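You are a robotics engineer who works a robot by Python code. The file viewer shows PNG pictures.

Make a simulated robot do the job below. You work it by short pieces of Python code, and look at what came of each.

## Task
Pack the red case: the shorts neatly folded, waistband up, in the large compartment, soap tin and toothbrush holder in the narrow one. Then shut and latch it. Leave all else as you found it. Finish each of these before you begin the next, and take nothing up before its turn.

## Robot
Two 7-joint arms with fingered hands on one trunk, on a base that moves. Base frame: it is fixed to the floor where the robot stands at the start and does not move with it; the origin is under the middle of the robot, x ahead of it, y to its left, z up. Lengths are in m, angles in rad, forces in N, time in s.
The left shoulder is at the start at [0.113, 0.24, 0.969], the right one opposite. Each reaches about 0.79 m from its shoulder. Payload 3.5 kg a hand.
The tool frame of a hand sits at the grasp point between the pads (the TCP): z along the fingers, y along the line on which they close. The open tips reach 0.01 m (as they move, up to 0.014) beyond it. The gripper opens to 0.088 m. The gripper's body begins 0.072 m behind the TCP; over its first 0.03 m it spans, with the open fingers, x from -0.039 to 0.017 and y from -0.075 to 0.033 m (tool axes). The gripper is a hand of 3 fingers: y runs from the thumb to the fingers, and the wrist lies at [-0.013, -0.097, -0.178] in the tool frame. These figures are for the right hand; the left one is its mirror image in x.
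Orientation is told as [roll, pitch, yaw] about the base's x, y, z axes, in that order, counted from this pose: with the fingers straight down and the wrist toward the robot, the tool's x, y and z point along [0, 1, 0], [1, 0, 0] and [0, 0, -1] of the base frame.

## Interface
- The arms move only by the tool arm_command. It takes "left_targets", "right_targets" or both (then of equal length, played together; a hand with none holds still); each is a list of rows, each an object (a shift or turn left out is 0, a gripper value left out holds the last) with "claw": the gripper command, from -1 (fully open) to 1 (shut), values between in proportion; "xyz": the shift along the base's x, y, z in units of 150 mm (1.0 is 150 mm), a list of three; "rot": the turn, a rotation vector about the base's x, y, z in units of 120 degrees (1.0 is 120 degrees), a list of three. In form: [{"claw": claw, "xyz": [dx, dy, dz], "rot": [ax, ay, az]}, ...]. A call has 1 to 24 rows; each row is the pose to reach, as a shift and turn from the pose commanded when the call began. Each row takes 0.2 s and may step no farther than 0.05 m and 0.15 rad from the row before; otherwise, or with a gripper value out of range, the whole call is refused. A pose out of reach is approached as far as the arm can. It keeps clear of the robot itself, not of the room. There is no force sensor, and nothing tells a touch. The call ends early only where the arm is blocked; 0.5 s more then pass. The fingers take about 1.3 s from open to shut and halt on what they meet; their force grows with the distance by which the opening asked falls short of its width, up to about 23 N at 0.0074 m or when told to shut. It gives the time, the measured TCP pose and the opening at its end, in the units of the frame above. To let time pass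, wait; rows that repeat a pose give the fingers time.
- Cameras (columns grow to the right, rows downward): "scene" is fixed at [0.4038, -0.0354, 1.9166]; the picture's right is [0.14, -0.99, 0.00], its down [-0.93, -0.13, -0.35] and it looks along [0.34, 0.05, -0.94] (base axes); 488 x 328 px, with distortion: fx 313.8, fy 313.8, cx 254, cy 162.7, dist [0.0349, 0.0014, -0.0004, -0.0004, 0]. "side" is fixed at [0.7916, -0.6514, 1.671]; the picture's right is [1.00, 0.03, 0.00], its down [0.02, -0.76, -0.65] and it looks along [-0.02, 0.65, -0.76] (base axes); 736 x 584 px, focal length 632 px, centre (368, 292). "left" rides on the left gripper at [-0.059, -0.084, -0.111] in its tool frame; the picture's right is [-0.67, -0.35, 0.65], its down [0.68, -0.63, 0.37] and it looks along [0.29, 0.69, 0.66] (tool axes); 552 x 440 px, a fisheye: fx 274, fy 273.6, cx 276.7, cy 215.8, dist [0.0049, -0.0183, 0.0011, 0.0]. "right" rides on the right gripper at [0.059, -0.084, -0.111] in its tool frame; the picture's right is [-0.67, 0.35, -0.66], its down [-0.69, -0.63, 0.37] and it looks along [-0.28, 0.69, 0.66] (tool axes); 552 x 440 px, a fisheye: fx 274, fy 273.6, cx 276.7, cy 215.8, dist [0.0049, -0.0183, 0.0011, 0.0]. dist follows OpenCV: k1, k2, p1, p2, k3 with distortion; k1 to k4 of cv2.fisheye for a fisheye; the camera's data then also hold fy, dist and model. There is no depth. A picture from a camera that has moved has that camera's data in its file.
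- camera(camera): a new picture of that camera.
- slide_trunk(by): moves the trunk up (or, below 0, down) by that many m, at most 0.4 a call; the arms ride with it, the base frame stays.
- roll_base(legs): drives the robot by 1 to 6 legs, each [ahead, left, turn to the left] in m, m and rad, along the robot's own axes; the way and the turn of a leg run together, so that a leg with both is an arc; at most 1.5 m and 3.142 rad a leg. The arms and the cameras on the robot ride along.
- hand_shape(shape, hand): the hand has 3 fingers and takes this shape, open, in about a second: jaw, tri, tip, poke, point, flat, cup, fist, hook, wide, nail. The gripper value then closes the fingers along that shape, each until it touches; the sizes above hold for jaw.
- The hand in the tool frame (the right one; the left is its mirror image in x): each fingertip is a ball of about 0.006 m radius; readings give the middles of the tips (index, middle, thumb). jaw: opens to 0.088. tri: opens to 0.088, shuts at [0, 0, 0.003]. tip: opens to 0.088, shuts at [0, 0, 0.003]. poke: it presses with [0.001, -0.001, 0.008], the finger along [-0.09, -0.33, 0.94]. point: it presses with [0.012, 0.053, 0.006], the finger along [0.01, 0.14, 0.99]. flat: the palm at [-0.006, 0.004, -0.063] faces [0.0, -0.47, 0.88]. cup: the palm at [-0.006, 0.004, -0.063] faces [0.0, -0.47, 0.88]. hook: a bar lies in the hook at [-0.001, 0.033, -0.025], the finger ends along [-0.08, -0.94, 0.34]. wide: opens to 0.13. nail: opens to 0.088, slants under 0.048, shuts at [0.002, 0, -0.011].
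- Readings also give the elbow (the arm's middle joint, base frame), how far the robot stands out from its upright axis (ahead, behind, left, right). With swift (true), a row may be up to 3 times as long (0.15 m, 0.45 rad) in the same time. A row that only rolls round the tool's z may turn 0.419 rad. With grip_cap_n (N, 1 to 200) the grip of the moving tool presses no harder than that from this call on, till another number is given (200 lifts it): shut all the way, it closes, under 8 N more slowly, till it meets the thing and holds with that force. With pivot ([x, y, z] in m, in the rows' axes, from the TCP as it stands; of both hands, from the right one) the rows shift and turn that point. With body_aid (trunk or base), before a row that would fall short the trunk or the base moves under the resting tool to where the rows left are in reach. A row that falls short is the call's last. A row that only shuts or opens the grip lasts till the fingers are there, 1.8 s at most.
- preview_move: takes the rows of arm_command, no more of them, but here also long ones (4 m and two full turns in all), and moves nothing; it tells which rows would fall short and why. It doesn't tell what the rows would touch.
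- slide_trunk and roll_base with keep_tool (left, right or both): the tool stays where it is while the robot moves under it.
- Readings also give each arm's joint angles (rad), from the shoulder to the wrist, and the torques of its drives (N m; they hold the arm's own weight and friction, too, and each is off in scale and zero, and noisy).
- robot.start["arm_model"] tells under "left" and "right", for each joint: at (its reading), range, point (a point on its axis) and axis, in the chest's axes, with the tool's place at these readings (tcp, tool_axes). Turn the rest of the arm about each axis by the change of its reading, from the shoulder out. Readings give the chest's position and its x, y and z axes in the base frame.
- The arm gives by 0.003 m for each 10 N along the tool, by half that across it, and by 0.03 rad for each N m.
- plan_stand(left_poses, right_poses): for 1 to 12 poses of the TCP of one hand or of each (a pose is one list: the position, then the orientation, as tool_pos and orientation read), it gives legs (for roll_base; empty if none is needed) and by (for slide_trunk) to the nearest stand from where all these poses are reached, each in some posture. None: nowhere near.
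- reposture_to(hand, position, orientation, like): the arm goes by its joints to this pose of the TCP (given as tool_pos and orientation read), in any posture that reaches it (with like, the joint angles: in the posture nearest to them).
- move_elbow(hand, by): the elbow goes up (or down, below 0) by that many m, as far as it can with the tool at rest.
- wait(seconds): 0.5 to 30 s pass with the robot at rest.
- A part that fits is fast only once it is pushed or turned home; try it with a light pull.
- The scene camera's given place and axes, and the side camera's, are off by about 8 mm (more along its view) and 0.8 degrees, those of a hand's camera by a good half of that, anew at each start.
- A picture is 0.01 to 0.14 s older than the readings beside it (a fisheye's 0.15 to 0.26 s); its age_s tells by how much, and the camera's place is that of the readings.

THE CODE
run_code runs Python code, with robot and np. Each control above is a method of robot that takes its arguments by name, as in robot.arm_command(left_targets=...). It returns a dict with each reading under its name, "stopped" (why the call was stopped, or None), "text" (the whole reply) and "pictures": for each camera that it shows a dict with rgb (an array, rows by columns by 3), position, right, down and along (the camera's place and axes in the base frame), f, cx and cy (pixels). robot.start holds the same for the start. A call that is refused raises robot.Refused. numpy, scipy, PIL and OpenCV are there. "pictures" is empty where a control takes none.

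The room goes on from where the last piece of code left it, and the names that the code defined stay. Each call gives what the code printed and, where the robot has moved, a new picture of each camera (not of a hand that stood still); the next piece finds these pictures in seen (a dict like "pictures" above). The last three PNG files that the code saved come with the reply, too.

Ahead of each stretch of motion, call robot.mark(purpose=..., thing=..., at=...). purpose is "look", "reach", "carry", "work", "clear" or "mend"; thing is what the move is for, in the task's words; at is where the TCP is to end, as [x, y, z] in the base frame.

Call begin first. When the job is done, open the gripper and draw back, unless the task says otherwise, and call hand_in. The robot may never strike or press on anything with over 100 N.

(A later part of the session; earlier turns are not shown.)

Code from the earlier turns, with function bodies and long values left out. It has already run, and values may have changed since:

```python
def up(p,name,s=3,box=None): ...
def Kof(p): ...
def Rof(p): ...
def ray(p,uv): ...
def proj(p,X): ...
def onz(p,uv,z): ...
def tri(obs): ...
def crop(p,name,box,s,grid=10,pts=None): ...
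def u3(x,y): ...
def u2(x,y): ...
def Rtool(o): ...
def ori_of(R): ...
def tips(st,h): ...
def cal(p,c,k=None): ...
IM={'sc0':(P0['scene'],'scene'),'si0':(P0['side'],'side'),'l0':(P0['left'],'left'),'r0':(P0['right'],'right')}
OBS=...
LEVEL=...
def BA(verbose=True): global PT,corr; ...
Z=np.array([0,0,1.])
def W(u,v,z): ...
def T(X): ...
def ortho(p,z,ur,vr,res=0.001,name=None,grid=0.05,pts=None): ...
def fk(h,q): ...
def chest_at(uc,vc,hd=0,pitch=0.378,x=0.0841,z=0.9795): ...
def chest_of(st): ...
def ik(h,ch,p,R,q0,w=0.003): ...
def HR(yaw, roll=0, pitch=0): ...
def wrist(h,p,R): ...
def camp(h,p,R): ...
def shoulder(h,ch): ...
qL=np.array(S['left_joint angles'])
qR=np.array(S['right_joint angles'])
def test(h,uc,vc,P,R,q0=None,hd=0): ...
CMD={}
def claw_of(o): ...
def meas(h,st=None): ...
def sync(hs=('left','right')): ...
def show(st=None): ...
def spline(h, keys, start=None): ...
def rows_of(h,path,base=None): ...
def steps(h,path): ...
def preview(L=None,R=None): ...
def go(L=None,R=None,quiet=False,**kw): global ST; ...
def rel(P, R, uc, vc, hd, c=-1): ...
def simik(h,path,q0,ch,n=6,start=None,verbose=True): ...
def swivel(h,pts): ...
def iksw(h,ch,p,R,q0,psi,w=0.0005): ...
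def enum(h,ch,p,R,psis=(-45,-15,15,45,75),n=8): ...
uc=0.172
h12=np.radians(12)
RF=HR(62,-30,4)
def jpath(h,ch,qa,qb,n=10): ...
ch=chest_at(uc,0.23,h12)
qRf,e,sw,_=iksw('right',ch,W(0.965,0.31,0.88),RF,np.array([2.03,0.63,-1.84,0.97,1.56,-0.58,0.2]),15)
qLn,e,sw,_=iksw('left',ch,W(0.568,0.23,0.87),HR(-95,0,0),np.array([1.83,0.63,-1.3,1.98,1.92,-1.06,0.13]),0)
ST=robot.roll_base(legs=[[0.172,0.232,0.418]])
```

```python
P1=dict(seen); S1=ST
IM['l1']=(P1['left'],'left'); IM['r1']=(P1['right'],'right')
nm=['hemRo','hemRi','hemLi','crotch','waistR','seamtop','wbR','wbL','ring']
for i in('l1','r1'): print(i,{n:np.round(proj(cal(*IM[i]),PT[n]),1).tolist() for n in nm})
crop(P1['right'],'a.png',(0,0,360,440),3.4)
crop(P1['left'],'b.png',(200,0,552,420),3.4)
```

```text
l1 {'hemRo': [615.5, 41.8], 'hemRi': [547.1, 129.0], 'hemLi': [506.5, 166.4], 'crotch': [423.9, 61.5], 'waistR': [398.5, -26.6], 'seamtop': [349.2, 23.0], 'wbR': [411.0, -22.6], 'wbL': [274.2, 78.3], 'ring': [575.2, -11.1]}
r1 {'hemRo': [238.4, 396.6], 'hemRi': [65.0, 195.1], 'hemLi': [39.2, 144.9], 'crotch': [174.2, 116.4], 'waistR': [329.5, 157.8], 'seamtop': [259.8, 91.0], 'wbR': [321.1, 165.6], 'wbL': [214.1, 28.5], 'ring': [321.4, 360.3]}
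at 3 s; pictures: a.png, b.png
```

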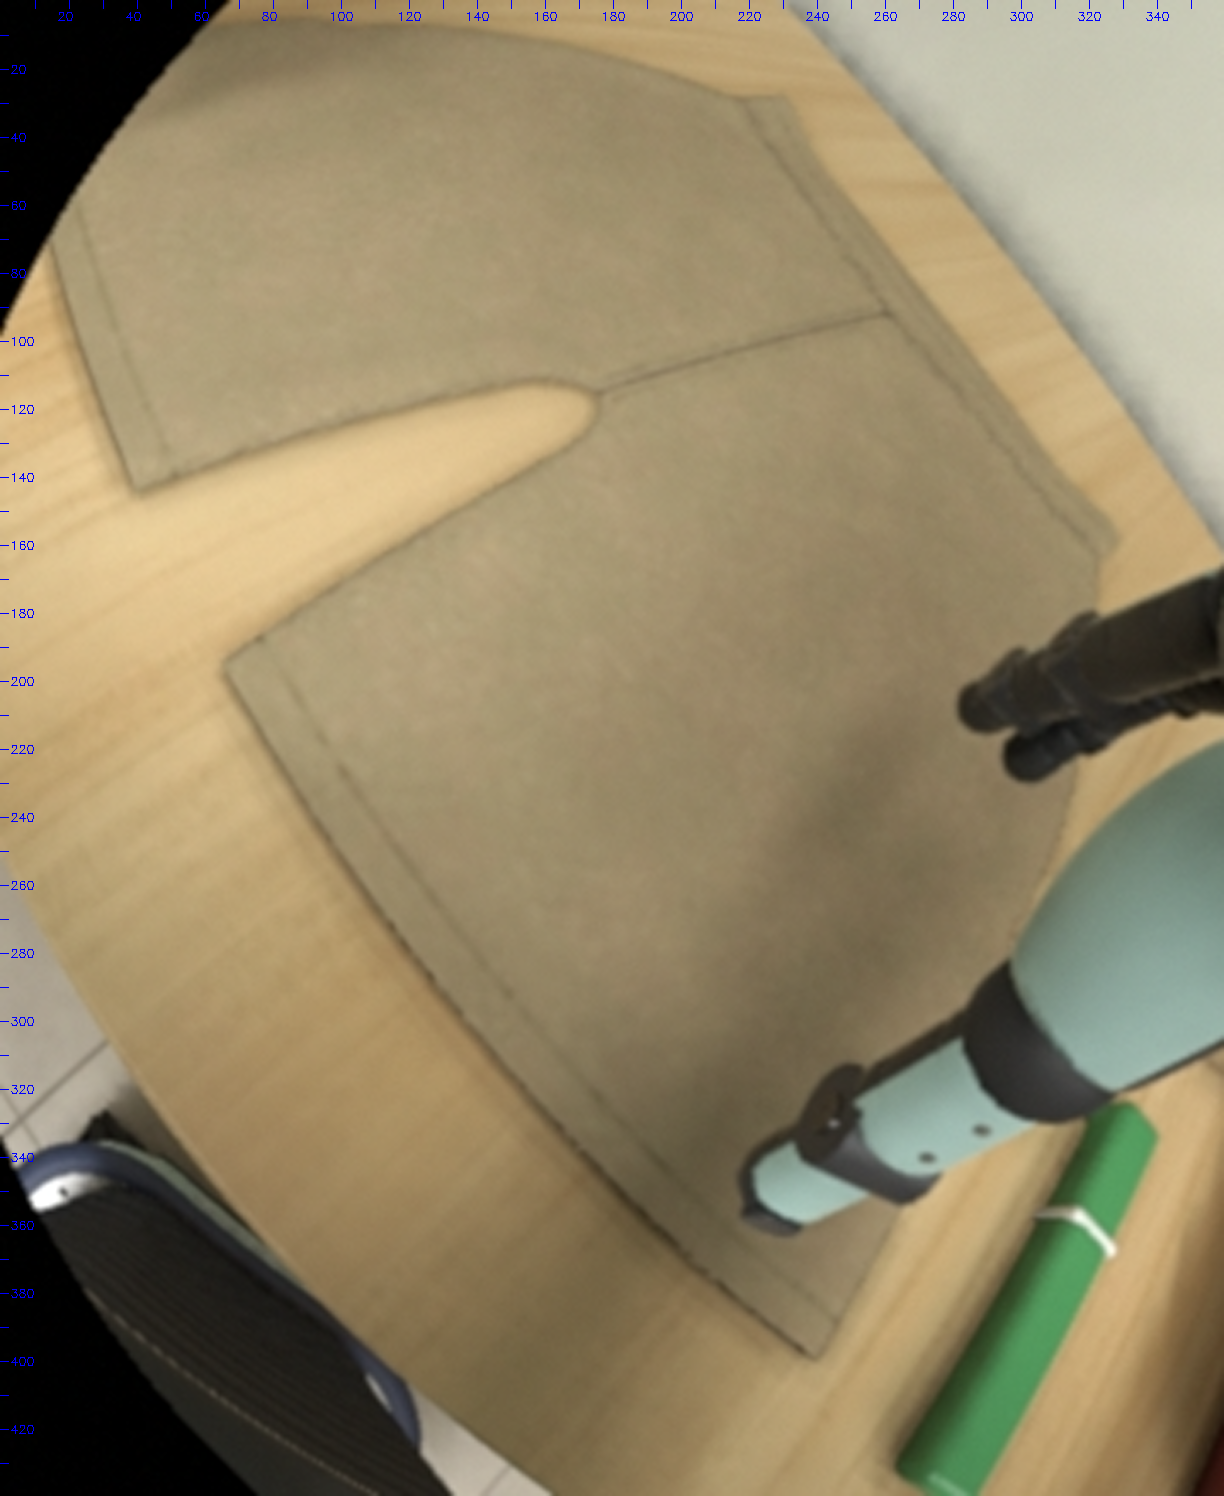

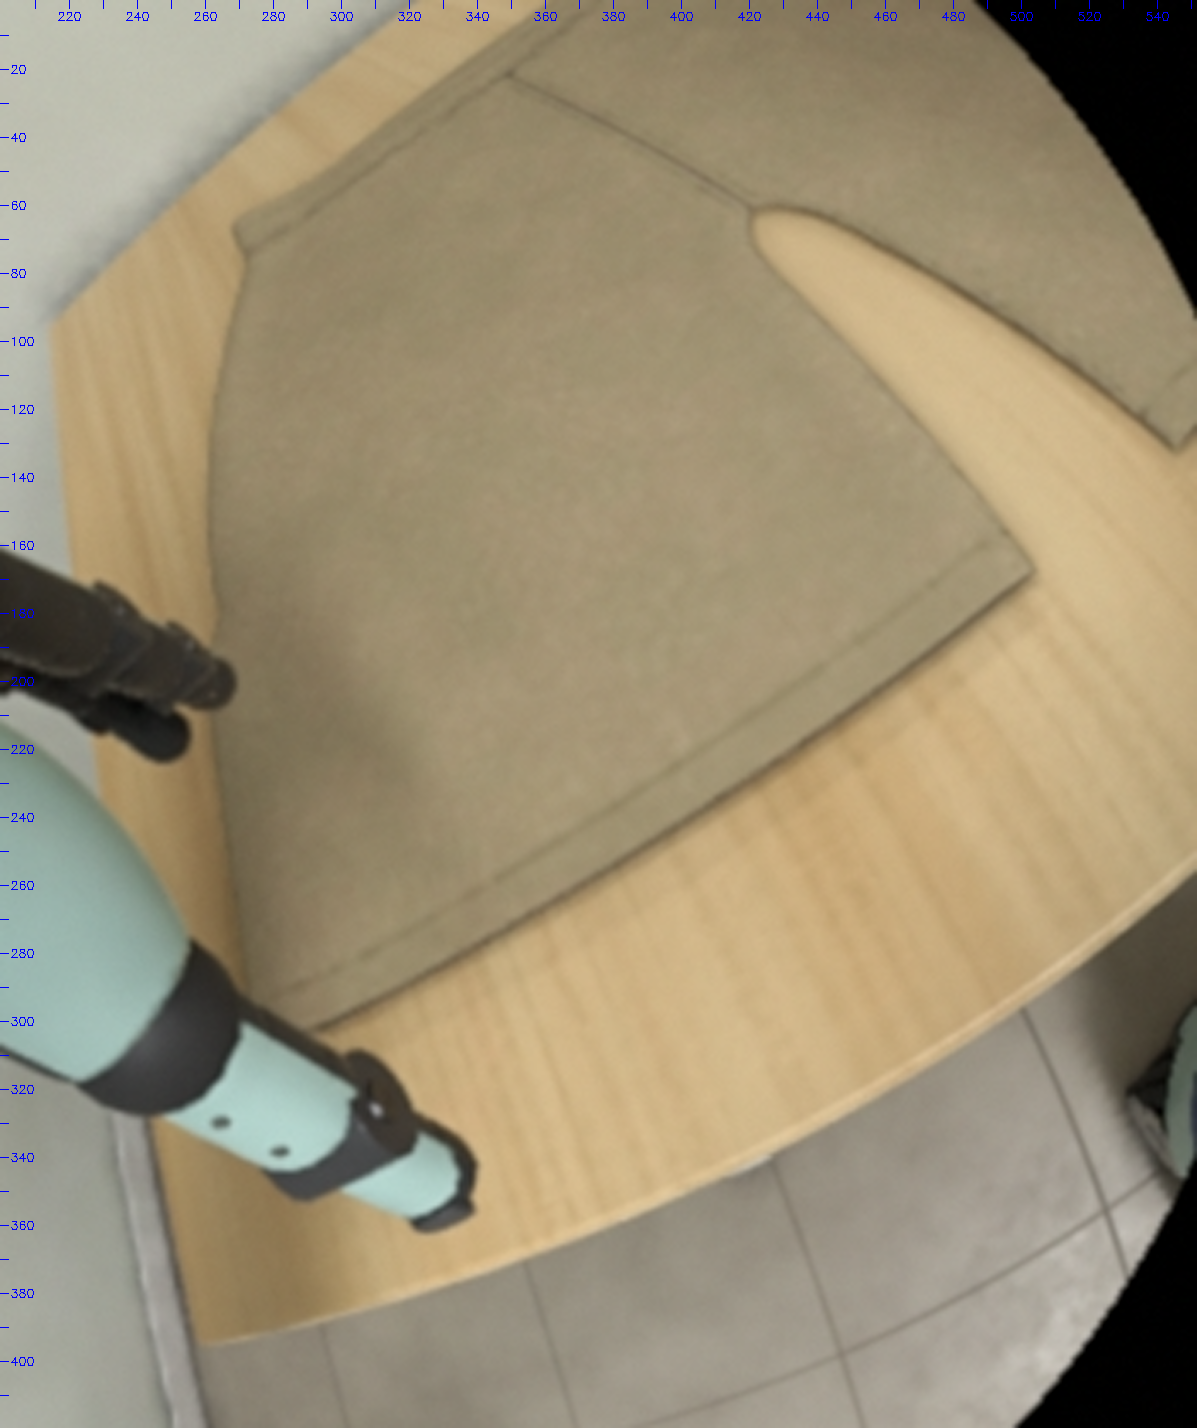

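```python
def cp(X,Y,box,s): return (box[0]+X/s-0.5,box[1]+Y/s-0.5)
b=(0,0);s=3.4
for n,xy in {'hemRo':(817,1358),'hemRi':(223,666),'hemLi':(136,495),'crotch':(598,394),'waistR':(1121,537),'seamtop':(887,313),'wbR':(1099,562),'wbL':(742,98),'ring':(1095,1232)}.items(): OBS[n]['r1']=cp(*xy,b,s)
b=(200,0)
for n,xy in {'hemRi':(1177,449),'hemLi':(1036,571),'crotch':(753,209),'seamtop':(509,74),'wbL':(247,256)}.items(): OBS[n]['l1']=cp(*xy,b,s)
OBS['waistL']={'si0':(411.3,69.5),'l1':cp(233,226,b,s),'r1':cp(786,96,(0,0),s)}
OBS['tabNL']={'si0':(195.5,60.5),'l1':cp(202,1343,b,s)}
OBS['tabFL']={'si0':(455.5,36.1),'l1':cp(52,322,b,s)}
OBS['tabNR']={'sc0':(398.3,247.7),'r0':(402.8,360.5)}
LEVEL.append((['tabNL','tabFL','tabNR'],0.001))
BA()
print()
for n in PT: print(n,T(PT[n]))
```

```text
scene [ 0.0022  0.0056  0.0153  0.0054  0.0021 -0.0062]
side [ 0.0008 -0.002  -0.0025 -0.0042  0.0096 -0.004 ]
left [ 0.0004  0.0035  0.0045  0.0091 -0.0108 -0.0025]
right [-0.0006  0.0002 -0.0004  0.0032 -0.0041 -0.0057]
hemRo [0.4886 0.2923 0.7854] [1.2 1.1 1.5] {'sc0': (0.1, -0.1), 'si0': (-1.4, 0.2), 'l0': (-0.2, -0.2), 'r0': (0.6, 0.0), 'r1': (-0.4, -1.0)}
hemRi [0.4294 0.5671 0.7837] [1.1 1.3 1.6] {'sc0': (-0.1, -0.0), 'si0': (-0.3, 0.2), 'l0': (0.1, 0.1), 'r1': (-0.2, -0.2), 'l1': (0.0, -0.7)}
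hemLi [0.4151 0.6344 0.7836] [1.2 1.4 1.6] {'sc0': (0.0, -0.3), 'si0': (-0.4, -0.5), 'l0': (0.1, -0.3), 'r1': (-0.0, -0.3), 'l1': (0.5, 0.1)}
crotch [0.6055 0.6391 0.7848] [1.7 1.7 1.8] {'sc0': (-0.1, -0.0), 'si0': (0.6, -0.8), 'r1': (-0.2, 0.2), 'l1': (1.2, 0.2)}
waistR [0.9352 0.5082 0.7881] [2.5 2.3 2.6] {'sc0': (-0.4, 0.4), 'si0': (0.4, 0.4), 'l0': (-0.5, -0.8), 'r1': (0.1, 0.2)}
seamtop [0.8322 0.6876 0.785 ] [2.3 2.2 2. ] {'sc0': (0.2, -0.1), 'si0': (-0.5, 0.0), 'r1': (0.5, -0.4), 'l1': (-0.4, 0.6)}
wbR [0.8924 0.4974 0.7853] [2.3 2.2 2. ] {'sc0': (-0.0, -0.3), 'si0': (-0.2, -0.1), 'r1': (-0.6, 0.8)}
wbL [0.8117 0.8817 0.7891] [2.5 3.  2.5] {'sc0': (0.0, -0.0), 'si0': (0.7, 0.2), 'r1': (-1.6, -0.2), 'l1': (1.1, 0.9)}
ring [0.6075 0.2482 0.8033] [1.4 1.3 1.5] {'sc0': (0.0, 0.2), 'si0': (-0.2, 0.1), 'l0': (0.2, 0.0), 'r0': (0.3, -0.0), 'r1': (0.2, -0.9)}
soap [0.8059 0.2335 0.8136] [2.  1.7 2.1] {'sc0': (0.1, -0.1), 'si0': (-0.2, 0.0), 'l0': (-0.2, 0.6), 'r0': (0.5, -0.1)}
lLa [ 0.509  -0.0017  0.8249] [1.4 1.2 1.6] {'sc0': (0.1, 0.4), 'si0': (0.7, -0.3), 'r0': (0.1, 0.3)}
lLb [ 0.517  -0.0404  0.8247] [1.4 1.4 1.6] {'sc0': (0.5, 0.4), 'si0': (0.6, -0.6), 'r0': (-0.2, 0.1)}
lRa [ 0.5735 -0.3163  0.8251] [1.7 2.  2. ] {'sc0': (-0.1, 0.0), 'si0': (0.1, 0.1), 'r0': (-0.0, 0.1)}
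lRb [ 0.5823 -0.3553  0.8248] [1.7 2.1 2. ] {'sc0': (-0.1, 0.1), 'si0': (0.3, -0.1), 'r0': (0.8, 0.9)}
hLa [0.9115 0.0929 0.8648] [2.2 1.9 2.2] {'sc0': (-0.2, -0.2), 'si0': (-0.2, 0.1), 'r0': (0.6, 0.4)}
hLb [0.924  0.0325 0.8649] [2.3 2.1 2.3] {'sc0': (-0.0, 0.1), 'si0': (0.1, 0.0)}
hRa [ 0.9778 -0.2213  0.865 ] [2.6 2.1 2.4] {'sc0': (-0.1, -0.1), 'si0': (-0.1, 0.2)}
hRb [ 0.99   -0.2797  0.8649] [2.7 2.2 2.4] {'sc0': (0.0, 0.0), 'si0': (0.0, -0.0)}
divF [ 0.965  -0.2076  0.8463] [2.5 2.1 2.9] {'sc0': (0.1, 0.0), 'si0': (-0.0, 0.0), 'r0': (-0.2, -0.5)}
floorFL [0.8901 0.1253 0.7839] [2.3 2.6 3.8] {'sc0': (-0.0, -0.1), 'si0': (-0.1, 0.1)}
tabA [ 1.0422 -0.0395  1.2177] [2.8 2.2 2.6] {'sc0': (0.2, 0.6), 'si0': (0.4, -0.5)}
tabB [ 1.0565 -0.106   1.2181] [2.9 2.2 2.6] {'sc0': (-0.1, 0.2), 'si0': (0.2, 0.0)}
keepL [0.9995 0.0811 1.2048] [2.5 2.3 2.6] {'sc0': (-0.1, -0.2), 'si0': (-0.2, 0.4)}
keepR [ 1.0663 -0.2327  1.2043] [3.  2.1 2.6] {'sc0': (0.1, -0.3), 'si0': (-0.2, -0.0)}
waistL [0.85   0.8848 0.7987] [2.9 3.2 2.7] {'si0': (0.2, 0.1), 'l1': (0.3, -0.4), 'r1': (-0.6, -0.6)}
tabNL [0.2575 0.9544 0.7813] [2.  3.9 3.2] {'si0': (-0.1, -0.0), 'l1': (0.0, -0.1)}
tabFL [0.9802 1.0991 0.7815] [3.5 5.1 3.1] {'si0': (0.1, 0.1), 'l1': (0.3, 0.5)}
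tabNR [ 0.5665 -0.5084  0.7812] [2.5 3.5 3.1] {'sc0': (-0.1, -0.2), 'r0': (0.9, 1.5)}
sc0 [0.3 0. ]; sc0 [ 0.1 -0.6]; sc0 [ 1.  -0.7]; si0 [0.3 1. ]; si0 [-0.5  0.3]; si0 [-0.2  0. ]; si0 [-0.7 -0.1]; l0 [-1.9  1.8]; l0 [-0.4  0.8]; l0 [-0.3 -2.6]; r0 [0.1 0.6]; r0 [-1.   0.4]; r0 [0.4 0. ]; 
hemRo [0.5385 0.1848 0.7854]
hemRi [0.5375 0.4659 0.7837]
hemLi [0.5375 0.5347 0.7836]
crotch [0.7248 0.4999 0.7848]
waistR [1.0201 0.3035 0.7881]
seamtop [0.9566 0.5004 0.785 ]
wbR [0.976  0.3018 0.7853]
wbL [0.9767 0.6945 0.7891]
ring [0.6457 0.117  0.8033]
soap [0.8368 0.0616 0.8136]
lLa [ 0.4976 -0.1071  0.8249]
lLb [ 0.4974 -0.1466  0.8247]
lRa [ 0.4956 -0.4282  0.8251]
lRb [ 0.4961 -0.4681  0.8248]
hLa [ 0.911  -0.0979  0.8648]
hLb [ 0.9107 -0.1596  0.8649]
hRa [ 0.9108 -0.419   0.865 ]
hRb [ 0.9106 -0.4787  0.8649]
divF [ 0.9011 -0.403   0.8463]
floorFL [ 0.8968 -0.0618  0.7839]
tabA [ 1.0114 -0.2545  1.2177]
tabB [ 1.0116 -0.3225  1.2181]
keepL [ 0.9946 -0.1277  1.2048]
keepR [ 0.995  -0.4485  1.2043]
waistL [1.0148 0.6896 0.7987]
tabNL [0.4495 0.8804 0.7813]
tabFL [1.1866 0.8723 0.7815]
tabNR [ 0.449  -0.6147  0.7812]
at 3 s; pictures: none, as the robot has not moved
```

```python
ZT=0.7805
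RF=HR(76,-32,4); RN=HR(-95,0,2)
ch=chest_of(ST)
pR=W(0.955,0.305,0.845); pL=W(0.568,0.212,0.84)
qRf,e,sw,pts=iksw('right',ch,pR,RF,qRf,20); print(qRf,e,T(pts[3]))
qLn,e2,sw,pts=iksw('left',ch,pL,RN,qLn,0); print(qLn,e2,T(pts[3]))
assert e<0.002 and e2<0.002
robot.mark(purpose='reach',thing='shorts',at=pR.tolist())
ST=robot.reposture_to(hand='right',position=pR.tolist(),orientation=ori_of(RF).tolist(),like=qRf.tolist())
CMD['right']=[pR,RF,-1.0]; show()
if not ST['stopped']:
    robot.mark(purpose='reach',thing='shorts',at=pL.tolist())
    ST=robot.reposture_to(hand='left',position=pL.tolist(),orientation=ori_of(RN).tolist(),like=qLn.tolist())
    CMD['left']=[pL,RN,-1.0]; show()
```

```text
[ 2.0353  0.7991 -1.6496  1.1322  1.7714 -0.6206 -0.2559] 2.61820842691312e-06 [0.6545 0.0122 1.0363]
[ 1.8993  0.6828 -1.2206  1.9879  2.0473 -1.1014  0.128 ] 3.5776264958649823e-07 [0.5466 0.5973 0.9999]
t 7.2 stopped: None
left T [0.5059 0.7059 0.9196] cmd-meas mm [-0.2 -0.3  0.4] rot [0. 0. 0.] open 0.0876 elbow [0.16 0.78 0.97]
   q [-0.267, 1.48, 1.168, 2.269, 2.084, -1.761, 1.121] tau [1.45, 5.12, 6.36, -0.92, -0.23, 0.12, 0.02]
   tips [[0.5547, 0.711, 0.918], [0.5528, 0.7246, 0.9166], [0.457, 0.6948, 0.918]]
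right T [0.9553 0.3048 0.8454] cmd-meas mm [-0.3  0.2 -0.4] rot [ 0.007  0.002 -0.001] open 0.088 elbow [0.66 0.   1.03]
   q [1.995, 0.819, -1.557, 1.164, 1.693, -0.681, -0.211] tau [15.1, 4.89, 5.13, -0.83, -0.11, 0.36, 0.03]
   tips [[0.9648, 0.3541, 0.8444], [0.9767, 0.3508, 0.8505], [0.9443, 0.2558, 0.8414]]
base [0.1699 0.2341] hd rel 11.4 chest [0.2518 0.2484 0.9805] [-0.076, 0.378]
t 10.5 stopped: None
left T [0.5687 0.2112 0.8379] cmd-meas mm [-0.7  0.8  2.1] rot [ 0.003 -0.002  0.004] open 0.0876 elbow [0.55 0.6  1.  ]
   q [1.894, 0.677, -1.211, 1.998, 2.033, -1.107, 0.145] tau [10.07, 2.11, 7.87, -0.33, -0.01, 0.18, 0.02]
   tips [[0.5595, 0.1629, 0.8383], [0.5731, 0.1608, 0.8369], [0.572, 0.2611, 0.8343]]
right T [0.955  0.3032 0.8439] cmd-meas mm [0.  1.8 1.1] rot [ 0.002  0.001 -0.002] open 0.088 elbow [0.65 0.   1.03]
   q [2.005, 0.822, -1.578, 1.168, 1.707, -0.663, -0.215] tau [15.08, 5.05, 5.14, -0.86, -0.22, 0.34, 0.06]
   tips [[0.9644, 0.3526, 0.8431], [0.9763, 0.3492, 0.8492], [0.944, 0.2543, 0.8396]]
base [0.1699 0.2341] hd rel 11.4 chest [0.2542 0.2473 0.9808] [-0.076, 0.378]
at 11 s; pictures: scene, right, left, side
```

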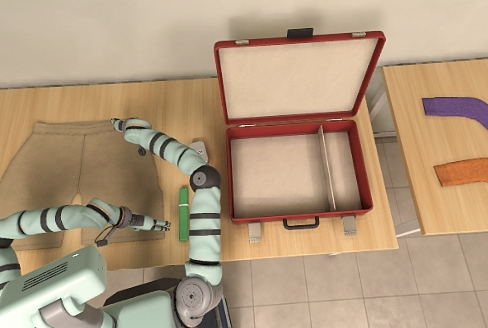

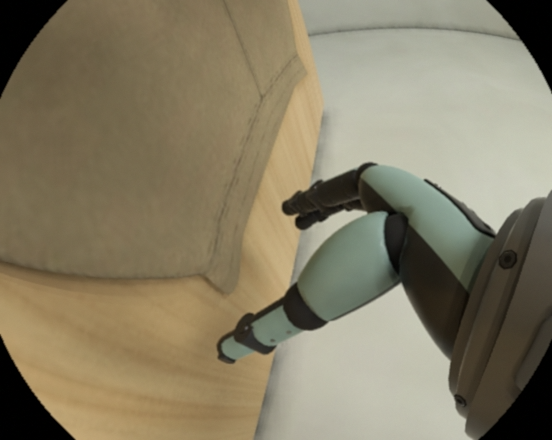

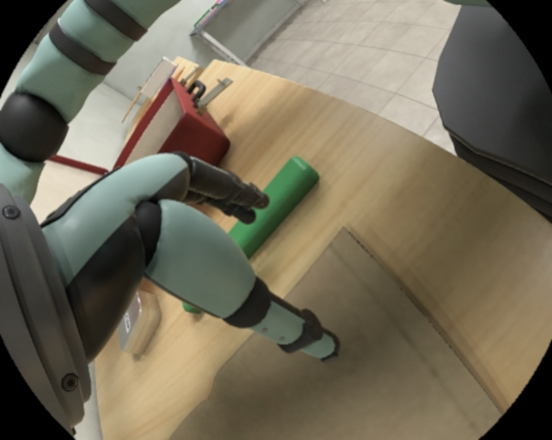

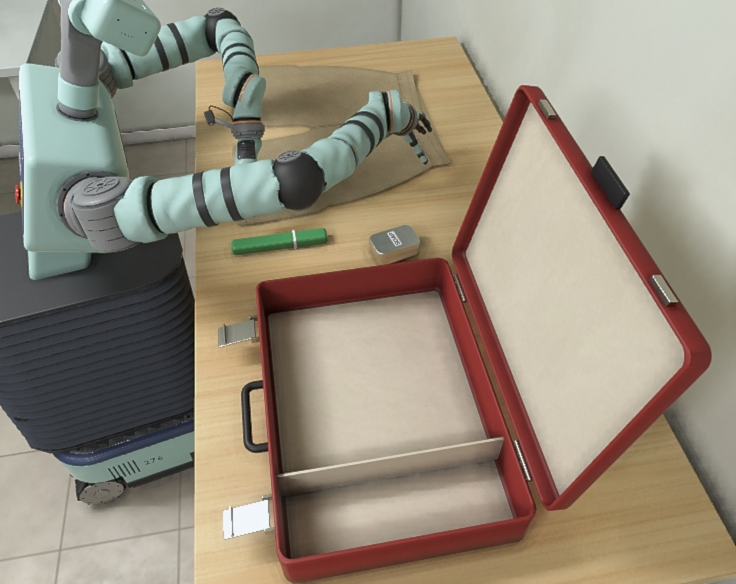

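```python
P2=dict(seen); S2=ST
IM['l2']=(P2['left'],'left'); IM['r2']=(P2['right'],'right')
nm=['hemRo','hemRi','waistR','seamtop','wbR','wbL','waistL','ring','soap','tabNR']
for i in('l2','r2'): print(i,{n:np.round(proj(cal(*IM[i]),PT[n]),1).tolist() for n in nm})
crop(P2['right'],'a.png',(100,30,340,320),5)
crop(P2['left'],'b.png',(180,40,520,440),3.5)
```

```text
l2 {'hemRo': [342.4, 224.1], 'hemRi': [558.8, 504.7], 'waistR': [135.9, 491.9], 'seamtop': [203.5, 584.6], 'wbR': [145.6, 490.7], 'wbL': [251.7, 629.8], 'waistL': [231.6, 626.3], 'ring': [213.2, 258.2], 'soap': [127.6, 318.9], 'tabNR': [212.4, 58.4]}
r2 {'hemRo': [-86.0, -9.6], 'hemRi': [120.9, -168.1], 'waistR': [232.4, 295.1], 'seamtop': [262.9, 96.8], 'wbR': [202.5, 273.6], 'wbL': [298.4, 52.3], 'waistL': [308.8, 71.8], 'ring': [-142.5, 198.3], 'soap': [12.1, 556.6], 'tabNR': [7.2, 525.1]}
at 11 s; pictures: a.png, b.png
```

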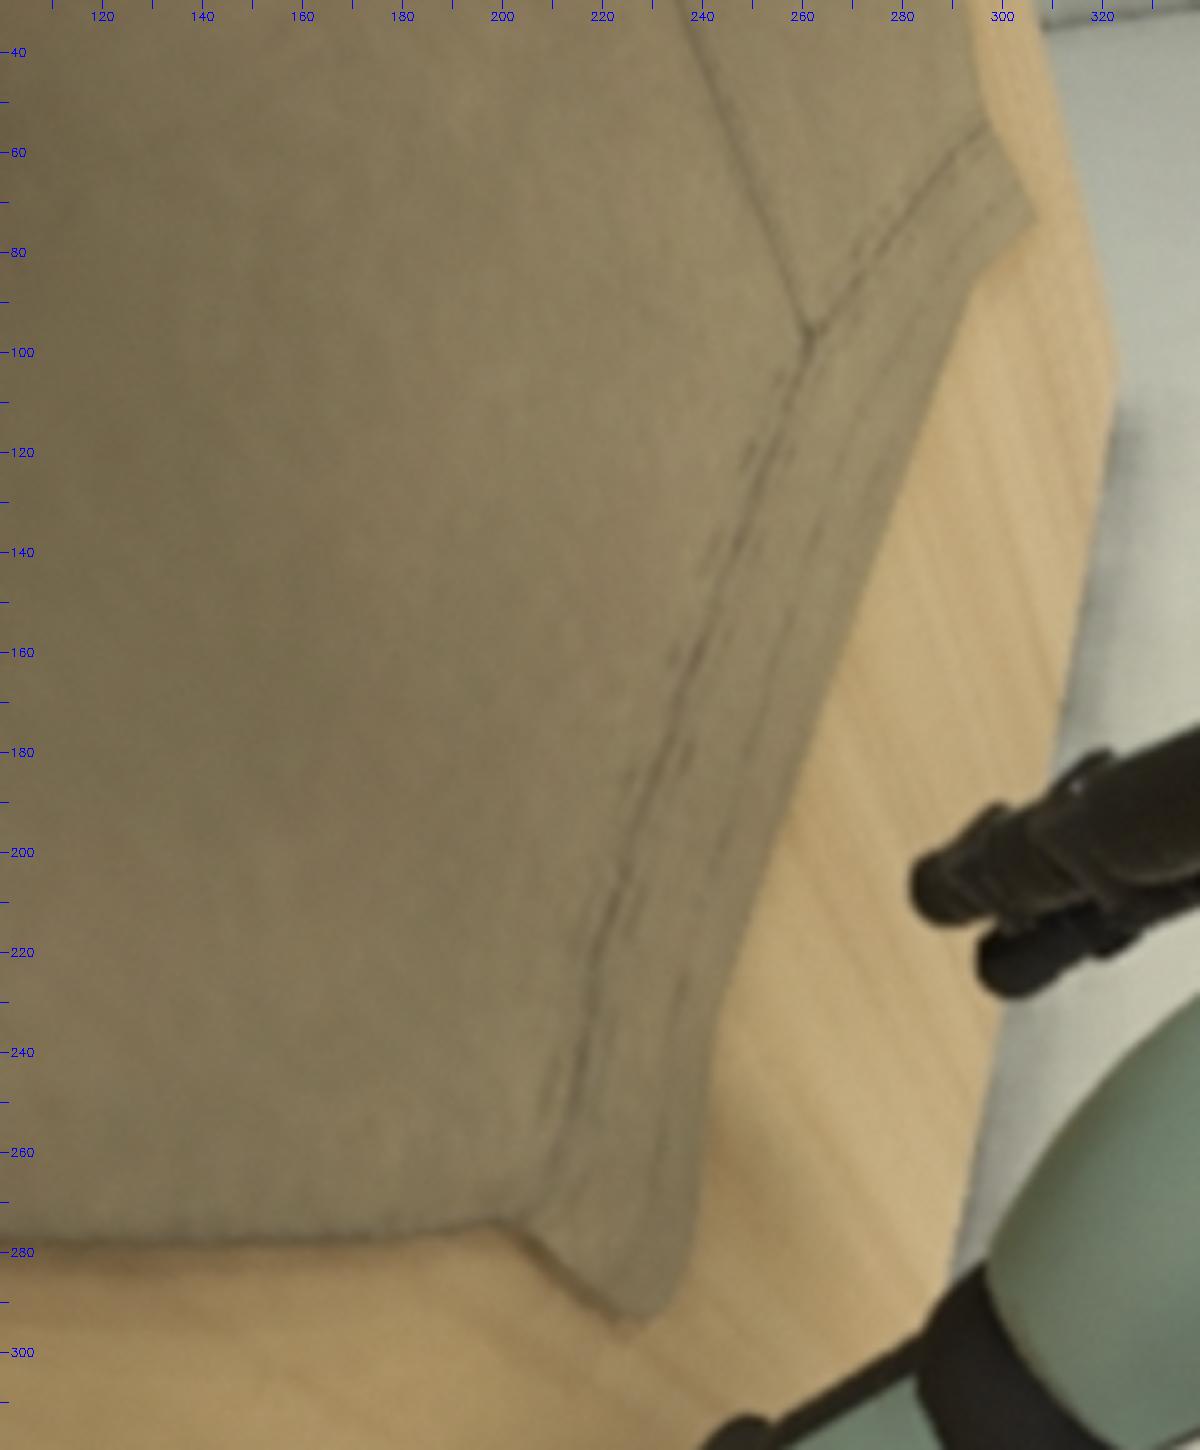

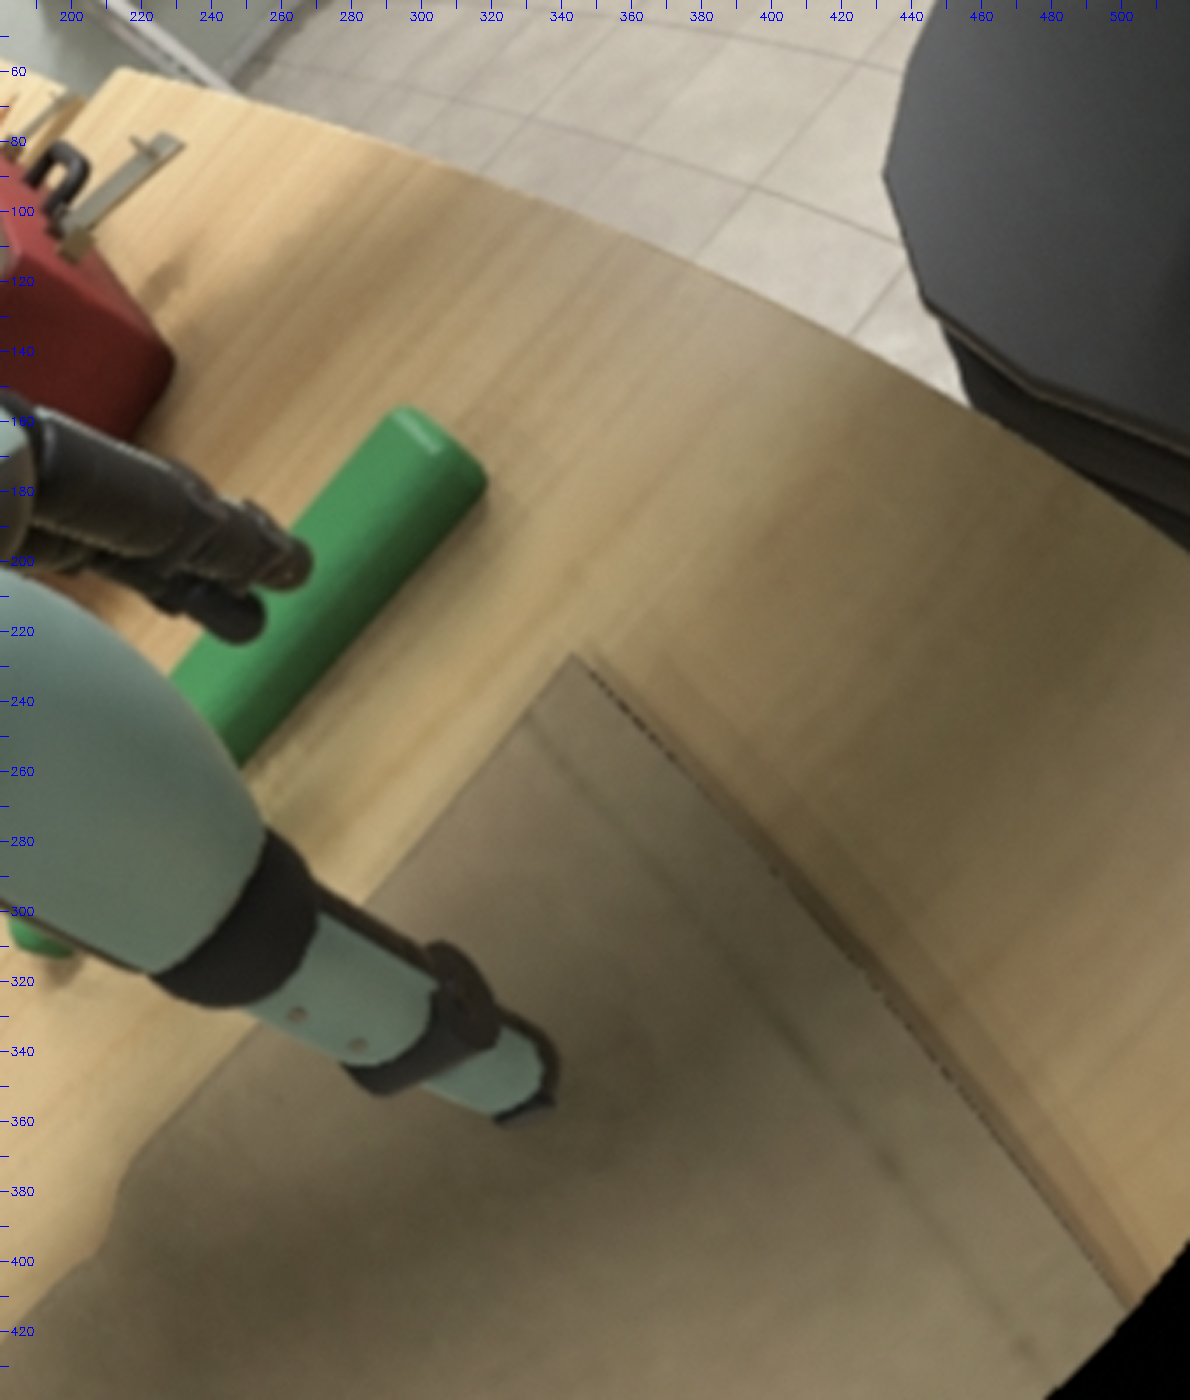

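```python
for n,xy in {'seamtop':(812,337),'wbR':(503,1220),'wbL':(989,122),'waistL':(1038,218),'waistR':(650,1323)}.items(): OBS[n]['r2']=cp(*xy,(100,30),5)
for n,xy in {'hemRo':(574,653),'tabNR':(118,67)}.items(): OBS[n]['l2']=cp(*xy,(180,40),3.5)
BA(False)
for n in ['hemRo','hemRi','wbR','waistR','seamtop','crotch','tabNR']: print(n,T(PT[n]))
r2=cal(*IM['r2']); l2=cal(*IM['l2'])
print(T(onz(r2,[(100,277),(140,277.5),(160,277),(180,276),(198,273)],0.784)))
print(T(onz(l2,[(343.5,226),(320,255),(290,292)],0.784)))
o=0.054; c=claw_of(o)
pR=W(0.953,0.299,0.7915); pL=W(0.568,0.207,0.7935)
Rp=spline('right',[(3,pR+Z*0.012,RF,c),(5,pR,RF,c),(6,pR,RF,c)])
Lp=spline('left',[(3,pL+Z*0.012,RN,c),(5,pL,RN,c),(6,pL,RN,c)])
robot.mark(purpose='reach',thing='shorts',at=pR.tolist())
go(Lp,Rp); print(ST['left_fingertips'],ST['right_fingertips'])
```

```text
hemRo [0.5392 0.1851 0.7842]
hemRi [0.5381 0.4661 0.7827]
wbR [0.9764 0.3017 0.7835]
waistR [1.0208 0.3039 0.7855]
seamtop [0.9573 0.5004 0.7836]
crotch [0.7256 0.5    0.7835]
tabNR [ 0.4485 -0.6156  0.7786]
[[0.9026 0.2621 0.784 ]
 [0.9264 0.2742 0.784 ]
 [0.9405 0.2815 0.784 ]
 [0.9567 0.2902 0.784 ]
 [0.973  0.3005 0.784 ]]
[[0.5393 0.1854 0.784 ]
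 [0.5661 0.1879 0.784 ]
 [0.602  0.1921 0.784 ]]
t 12.2 stopped: None
left T [0.5706 0.2047 0.7923] cmd-meas mm [-2.6  2.3  1.2] rot [ 0.003 -0.001 -0.   ] open 0.0539 elbow [0.55 0.59 0.97]
   q [1.808, 0.632, -1.265, 1.983, 1.904, -1.061, 0.129] tau [9.7, 1.91, 6.78, 0.05, 0.03, 0.03, 0.03]
   tips [[0.5627, 0.1727, 0.7906], [0.5764, 0.1715, 0.7904], [0.5735, 0.2369, 0.7882]]
right T [0.952  0.2971 0.7915] cmd-meas mm [1.  1.9 0. ] rot [ 0.002  0.001 -0.002] open 0.055 elbow [ 0.66 -0.    1.01]
   q [1.918, 0.812, -1.599, 1.19, 1.566, -0.565, -0.161] tau [13.33, 4.67, 4.41, -0.66, -0.1, 0.16, 0.07]
   tips [[0.958, 0.3296, 0.7874], [0.9681, 0.3267, 0.7963], [0.9464, 0.2648, 0.7873]]
base [0.1699 0.2341] hd rel 11.4 chest [0.2537 0.247  0.981 ] [-0.076, 0.378]
[[-0.005, 0.0325, 0.0029], [0.0087, 0.0325, 0.0031], [0.0001, -0.0325, 0.0029]] [[0.005, 0.0326, 0.0043], [-0.0086, 0.0329, 0.0024], [-0.0009, -0.0329, 0.0029]]
at 12 s; pictures: scene, right, left, side
```

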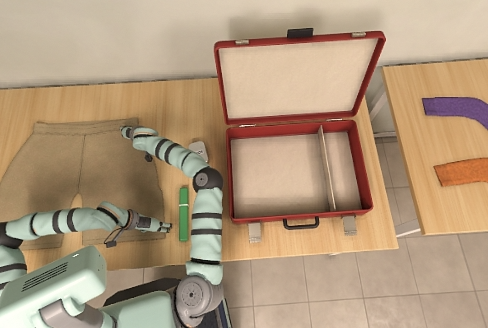

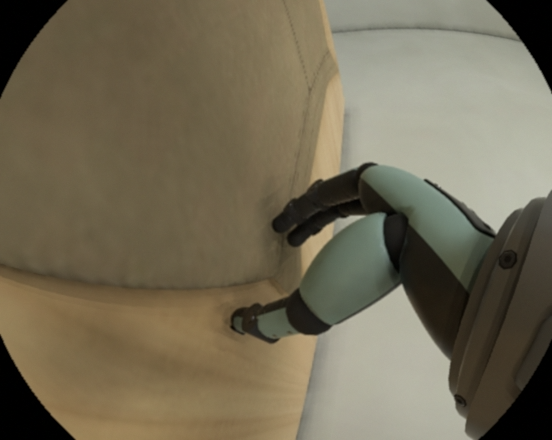

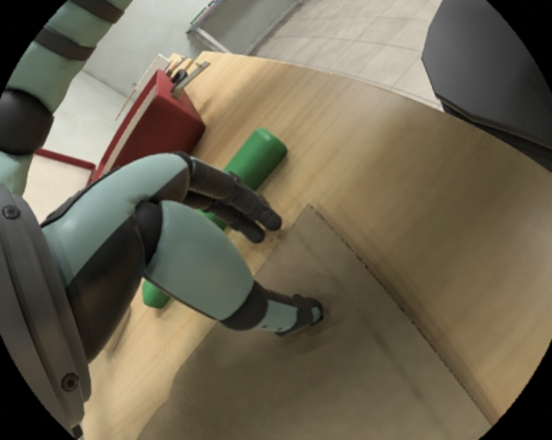

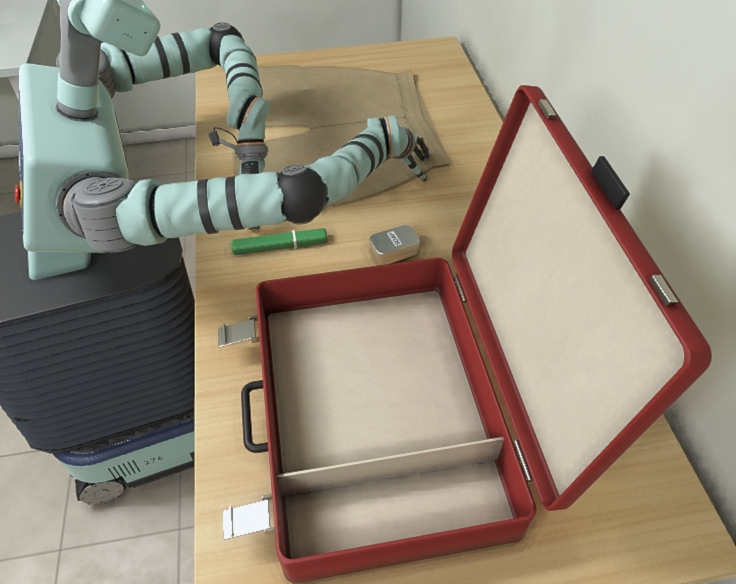

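```python
crop(seen['right'],'a.png',(190,170,350,360),7,pts=proj(cal(seen['right'],'right'),np.r_[tips(ST,'right'),tips(ST,'right')*[1,1,0]+[0,0,0.779]]))
crop(seen['left'],'b.png',(210,170,370,360),7,pts=proj(cal(seen['left'],'left'),np.r_[tips(ST,'left'),tips(ST,'left')*[1,1,0]+[0,0,0.779]]))
crop(seen['side'],'c.png',(380,100,470,200),10)
```

```text
at 12 s; pictures: a.png, b.png, c.png
```

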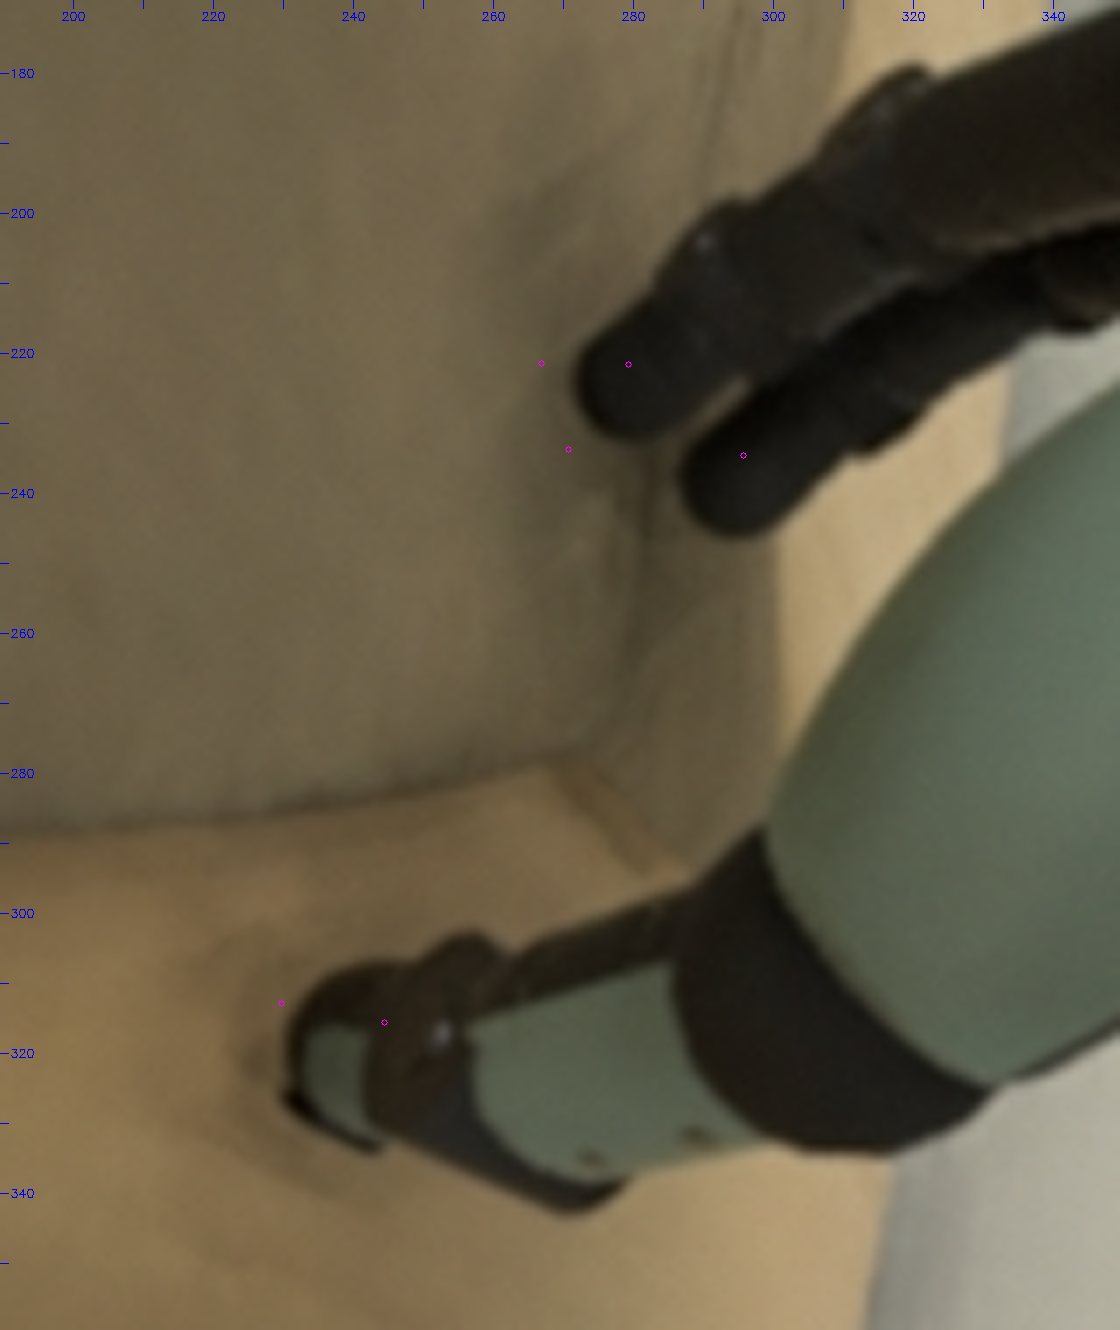

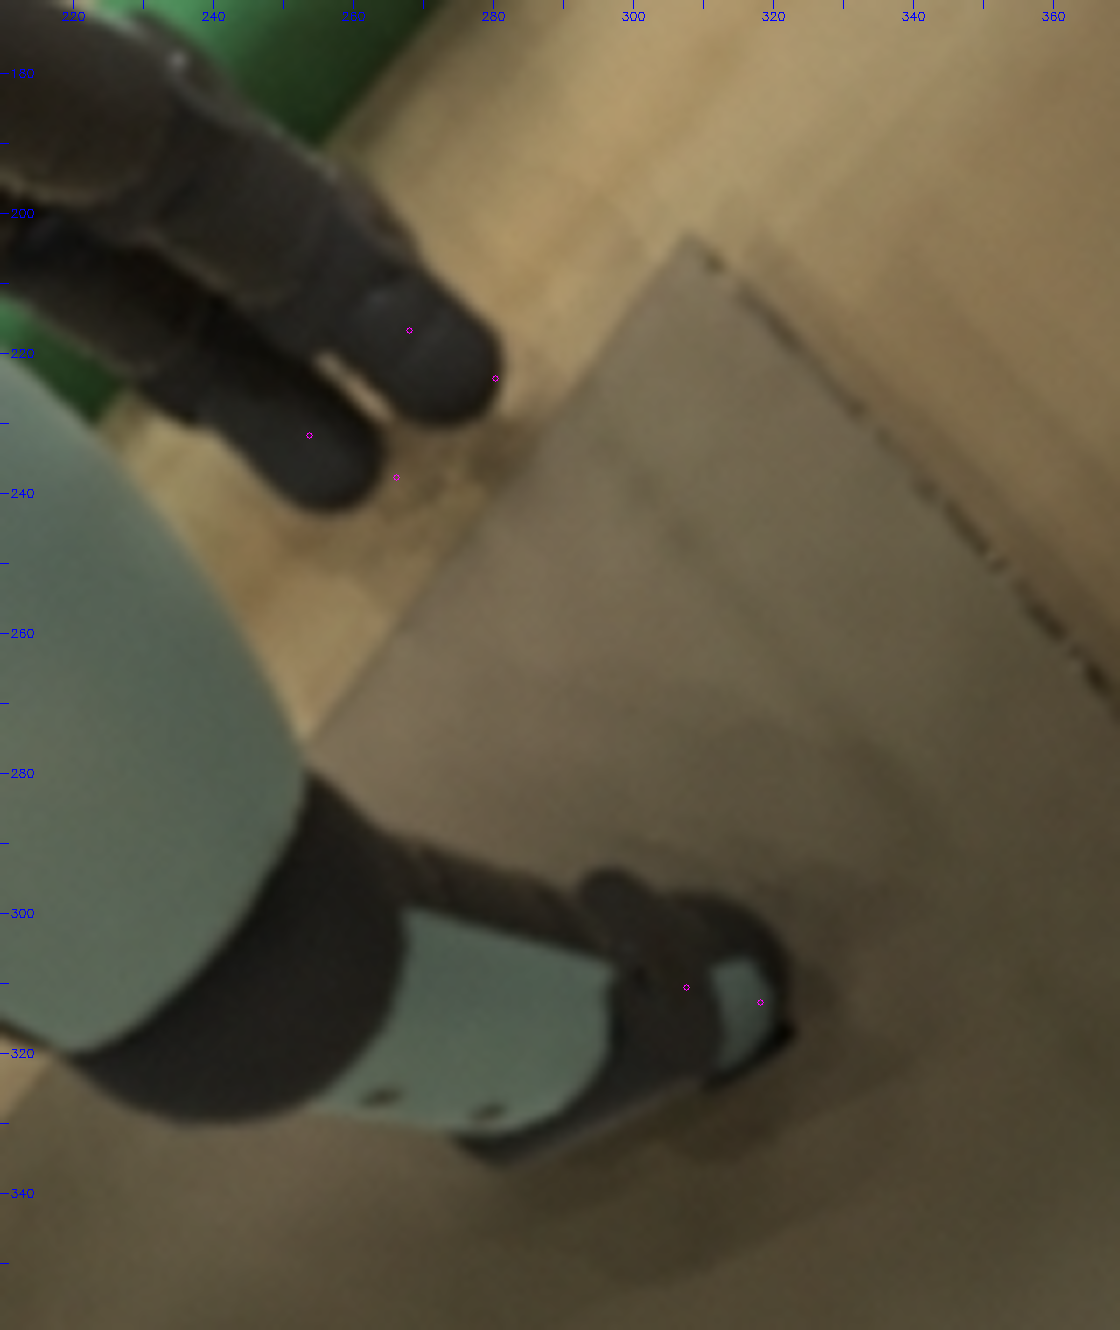

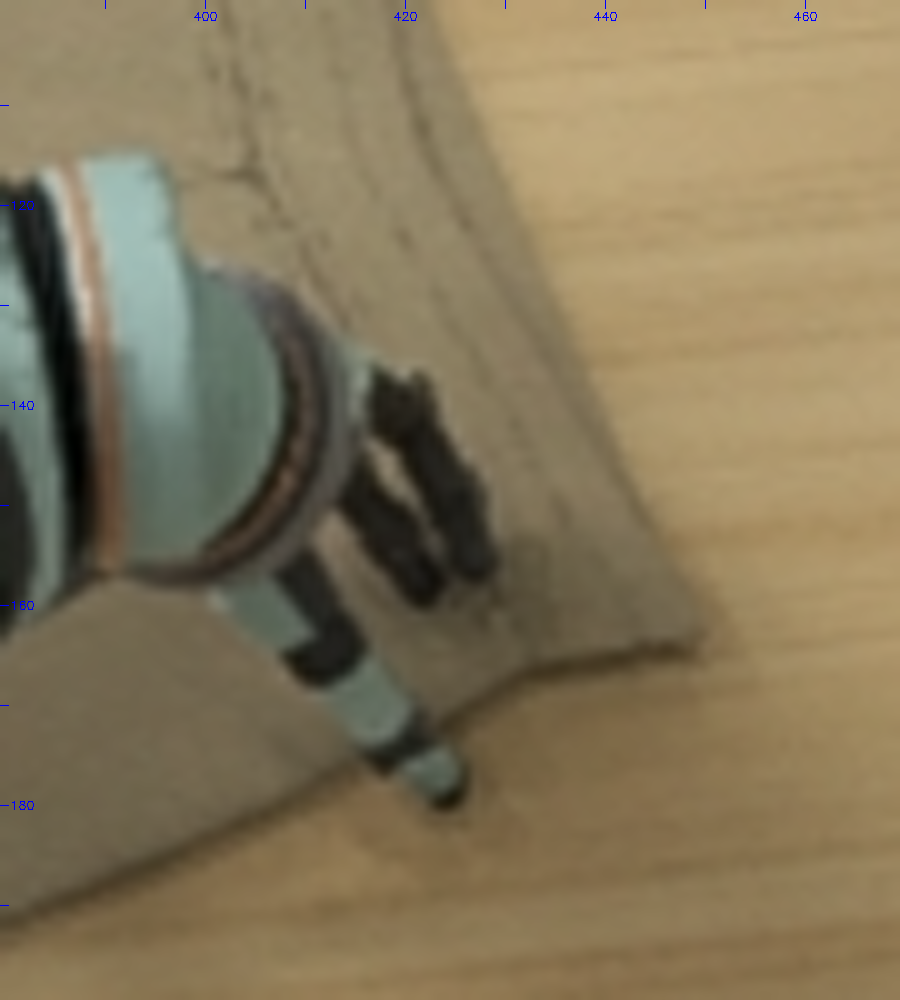

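```python
RN=HR(-95,0,-2)
pR=W(0.954,0.301,0.7872); pL=W(0.567,0.209,0.7875)
Rp=spline('right',[(2,pR,RF,c),(3,pR,RF,c)])
Lp=spline('left',[(2,pL,RN,c),(3,pL,RN,c)])
go(Lp,Rp); print(ST['left_fingertips'],ST['right_fingertips'])
```

```text
t 13.3 stopped: None
left T [0.5681 0.2083 0.7901] cmd-meas mm [-1.1  0.7 -2.6] rot [0.011 0.001 0.004] open 0.0564 elbow [0.55 0.58 0.98]
   q [1.848, 0.613, -1.293, 1.97, 1.918, -1.101, 0.164] tau [7.12, 2.13, 2.38, 0.57, 0.17, -0.52, -0.01]
   tips [[0.5602, 0.1763, 0.7861], [0.5741, 0.1735, 0.7857], [0.5711, 0.2433, 0.7876]]
right T [0.9527 0.2995 0.7904] cmd-meas mm [ 1.3  1.5 -3.2] rot [0.007 0.002 0.001] open 0.0542 elbow [0.66 0.   1.  ]
   q [1.915, 0.798, -1.597, 1.169, 1.573, -0.569, -0.171] tau [9.97, 3.42, 2.75, -0.6, 0.24, -0.02, 0.12]
   tips [[0.9588, 0.3319, 0.7862], [0.9689, 0.3291, 0.795], [0.947, 0.2645, 0.7876]]
base [0.1699 0.2341] hd rel 11.4 chest [0.2498 0.2472 0.9812] [-0.076, 0.378]
[[-0.005, 0.0326, 0.0032], [0.0091, 0.0342, 0.0036], [-0.0002, -0.0351, 0.0033]] [[0.005, 0.0326, 0.0043], [-0.0086, 0.0329, 0.0024], [-0.0022, -0.0354, 0.0021]]
at 13 s; pictures: scene, left, side
```

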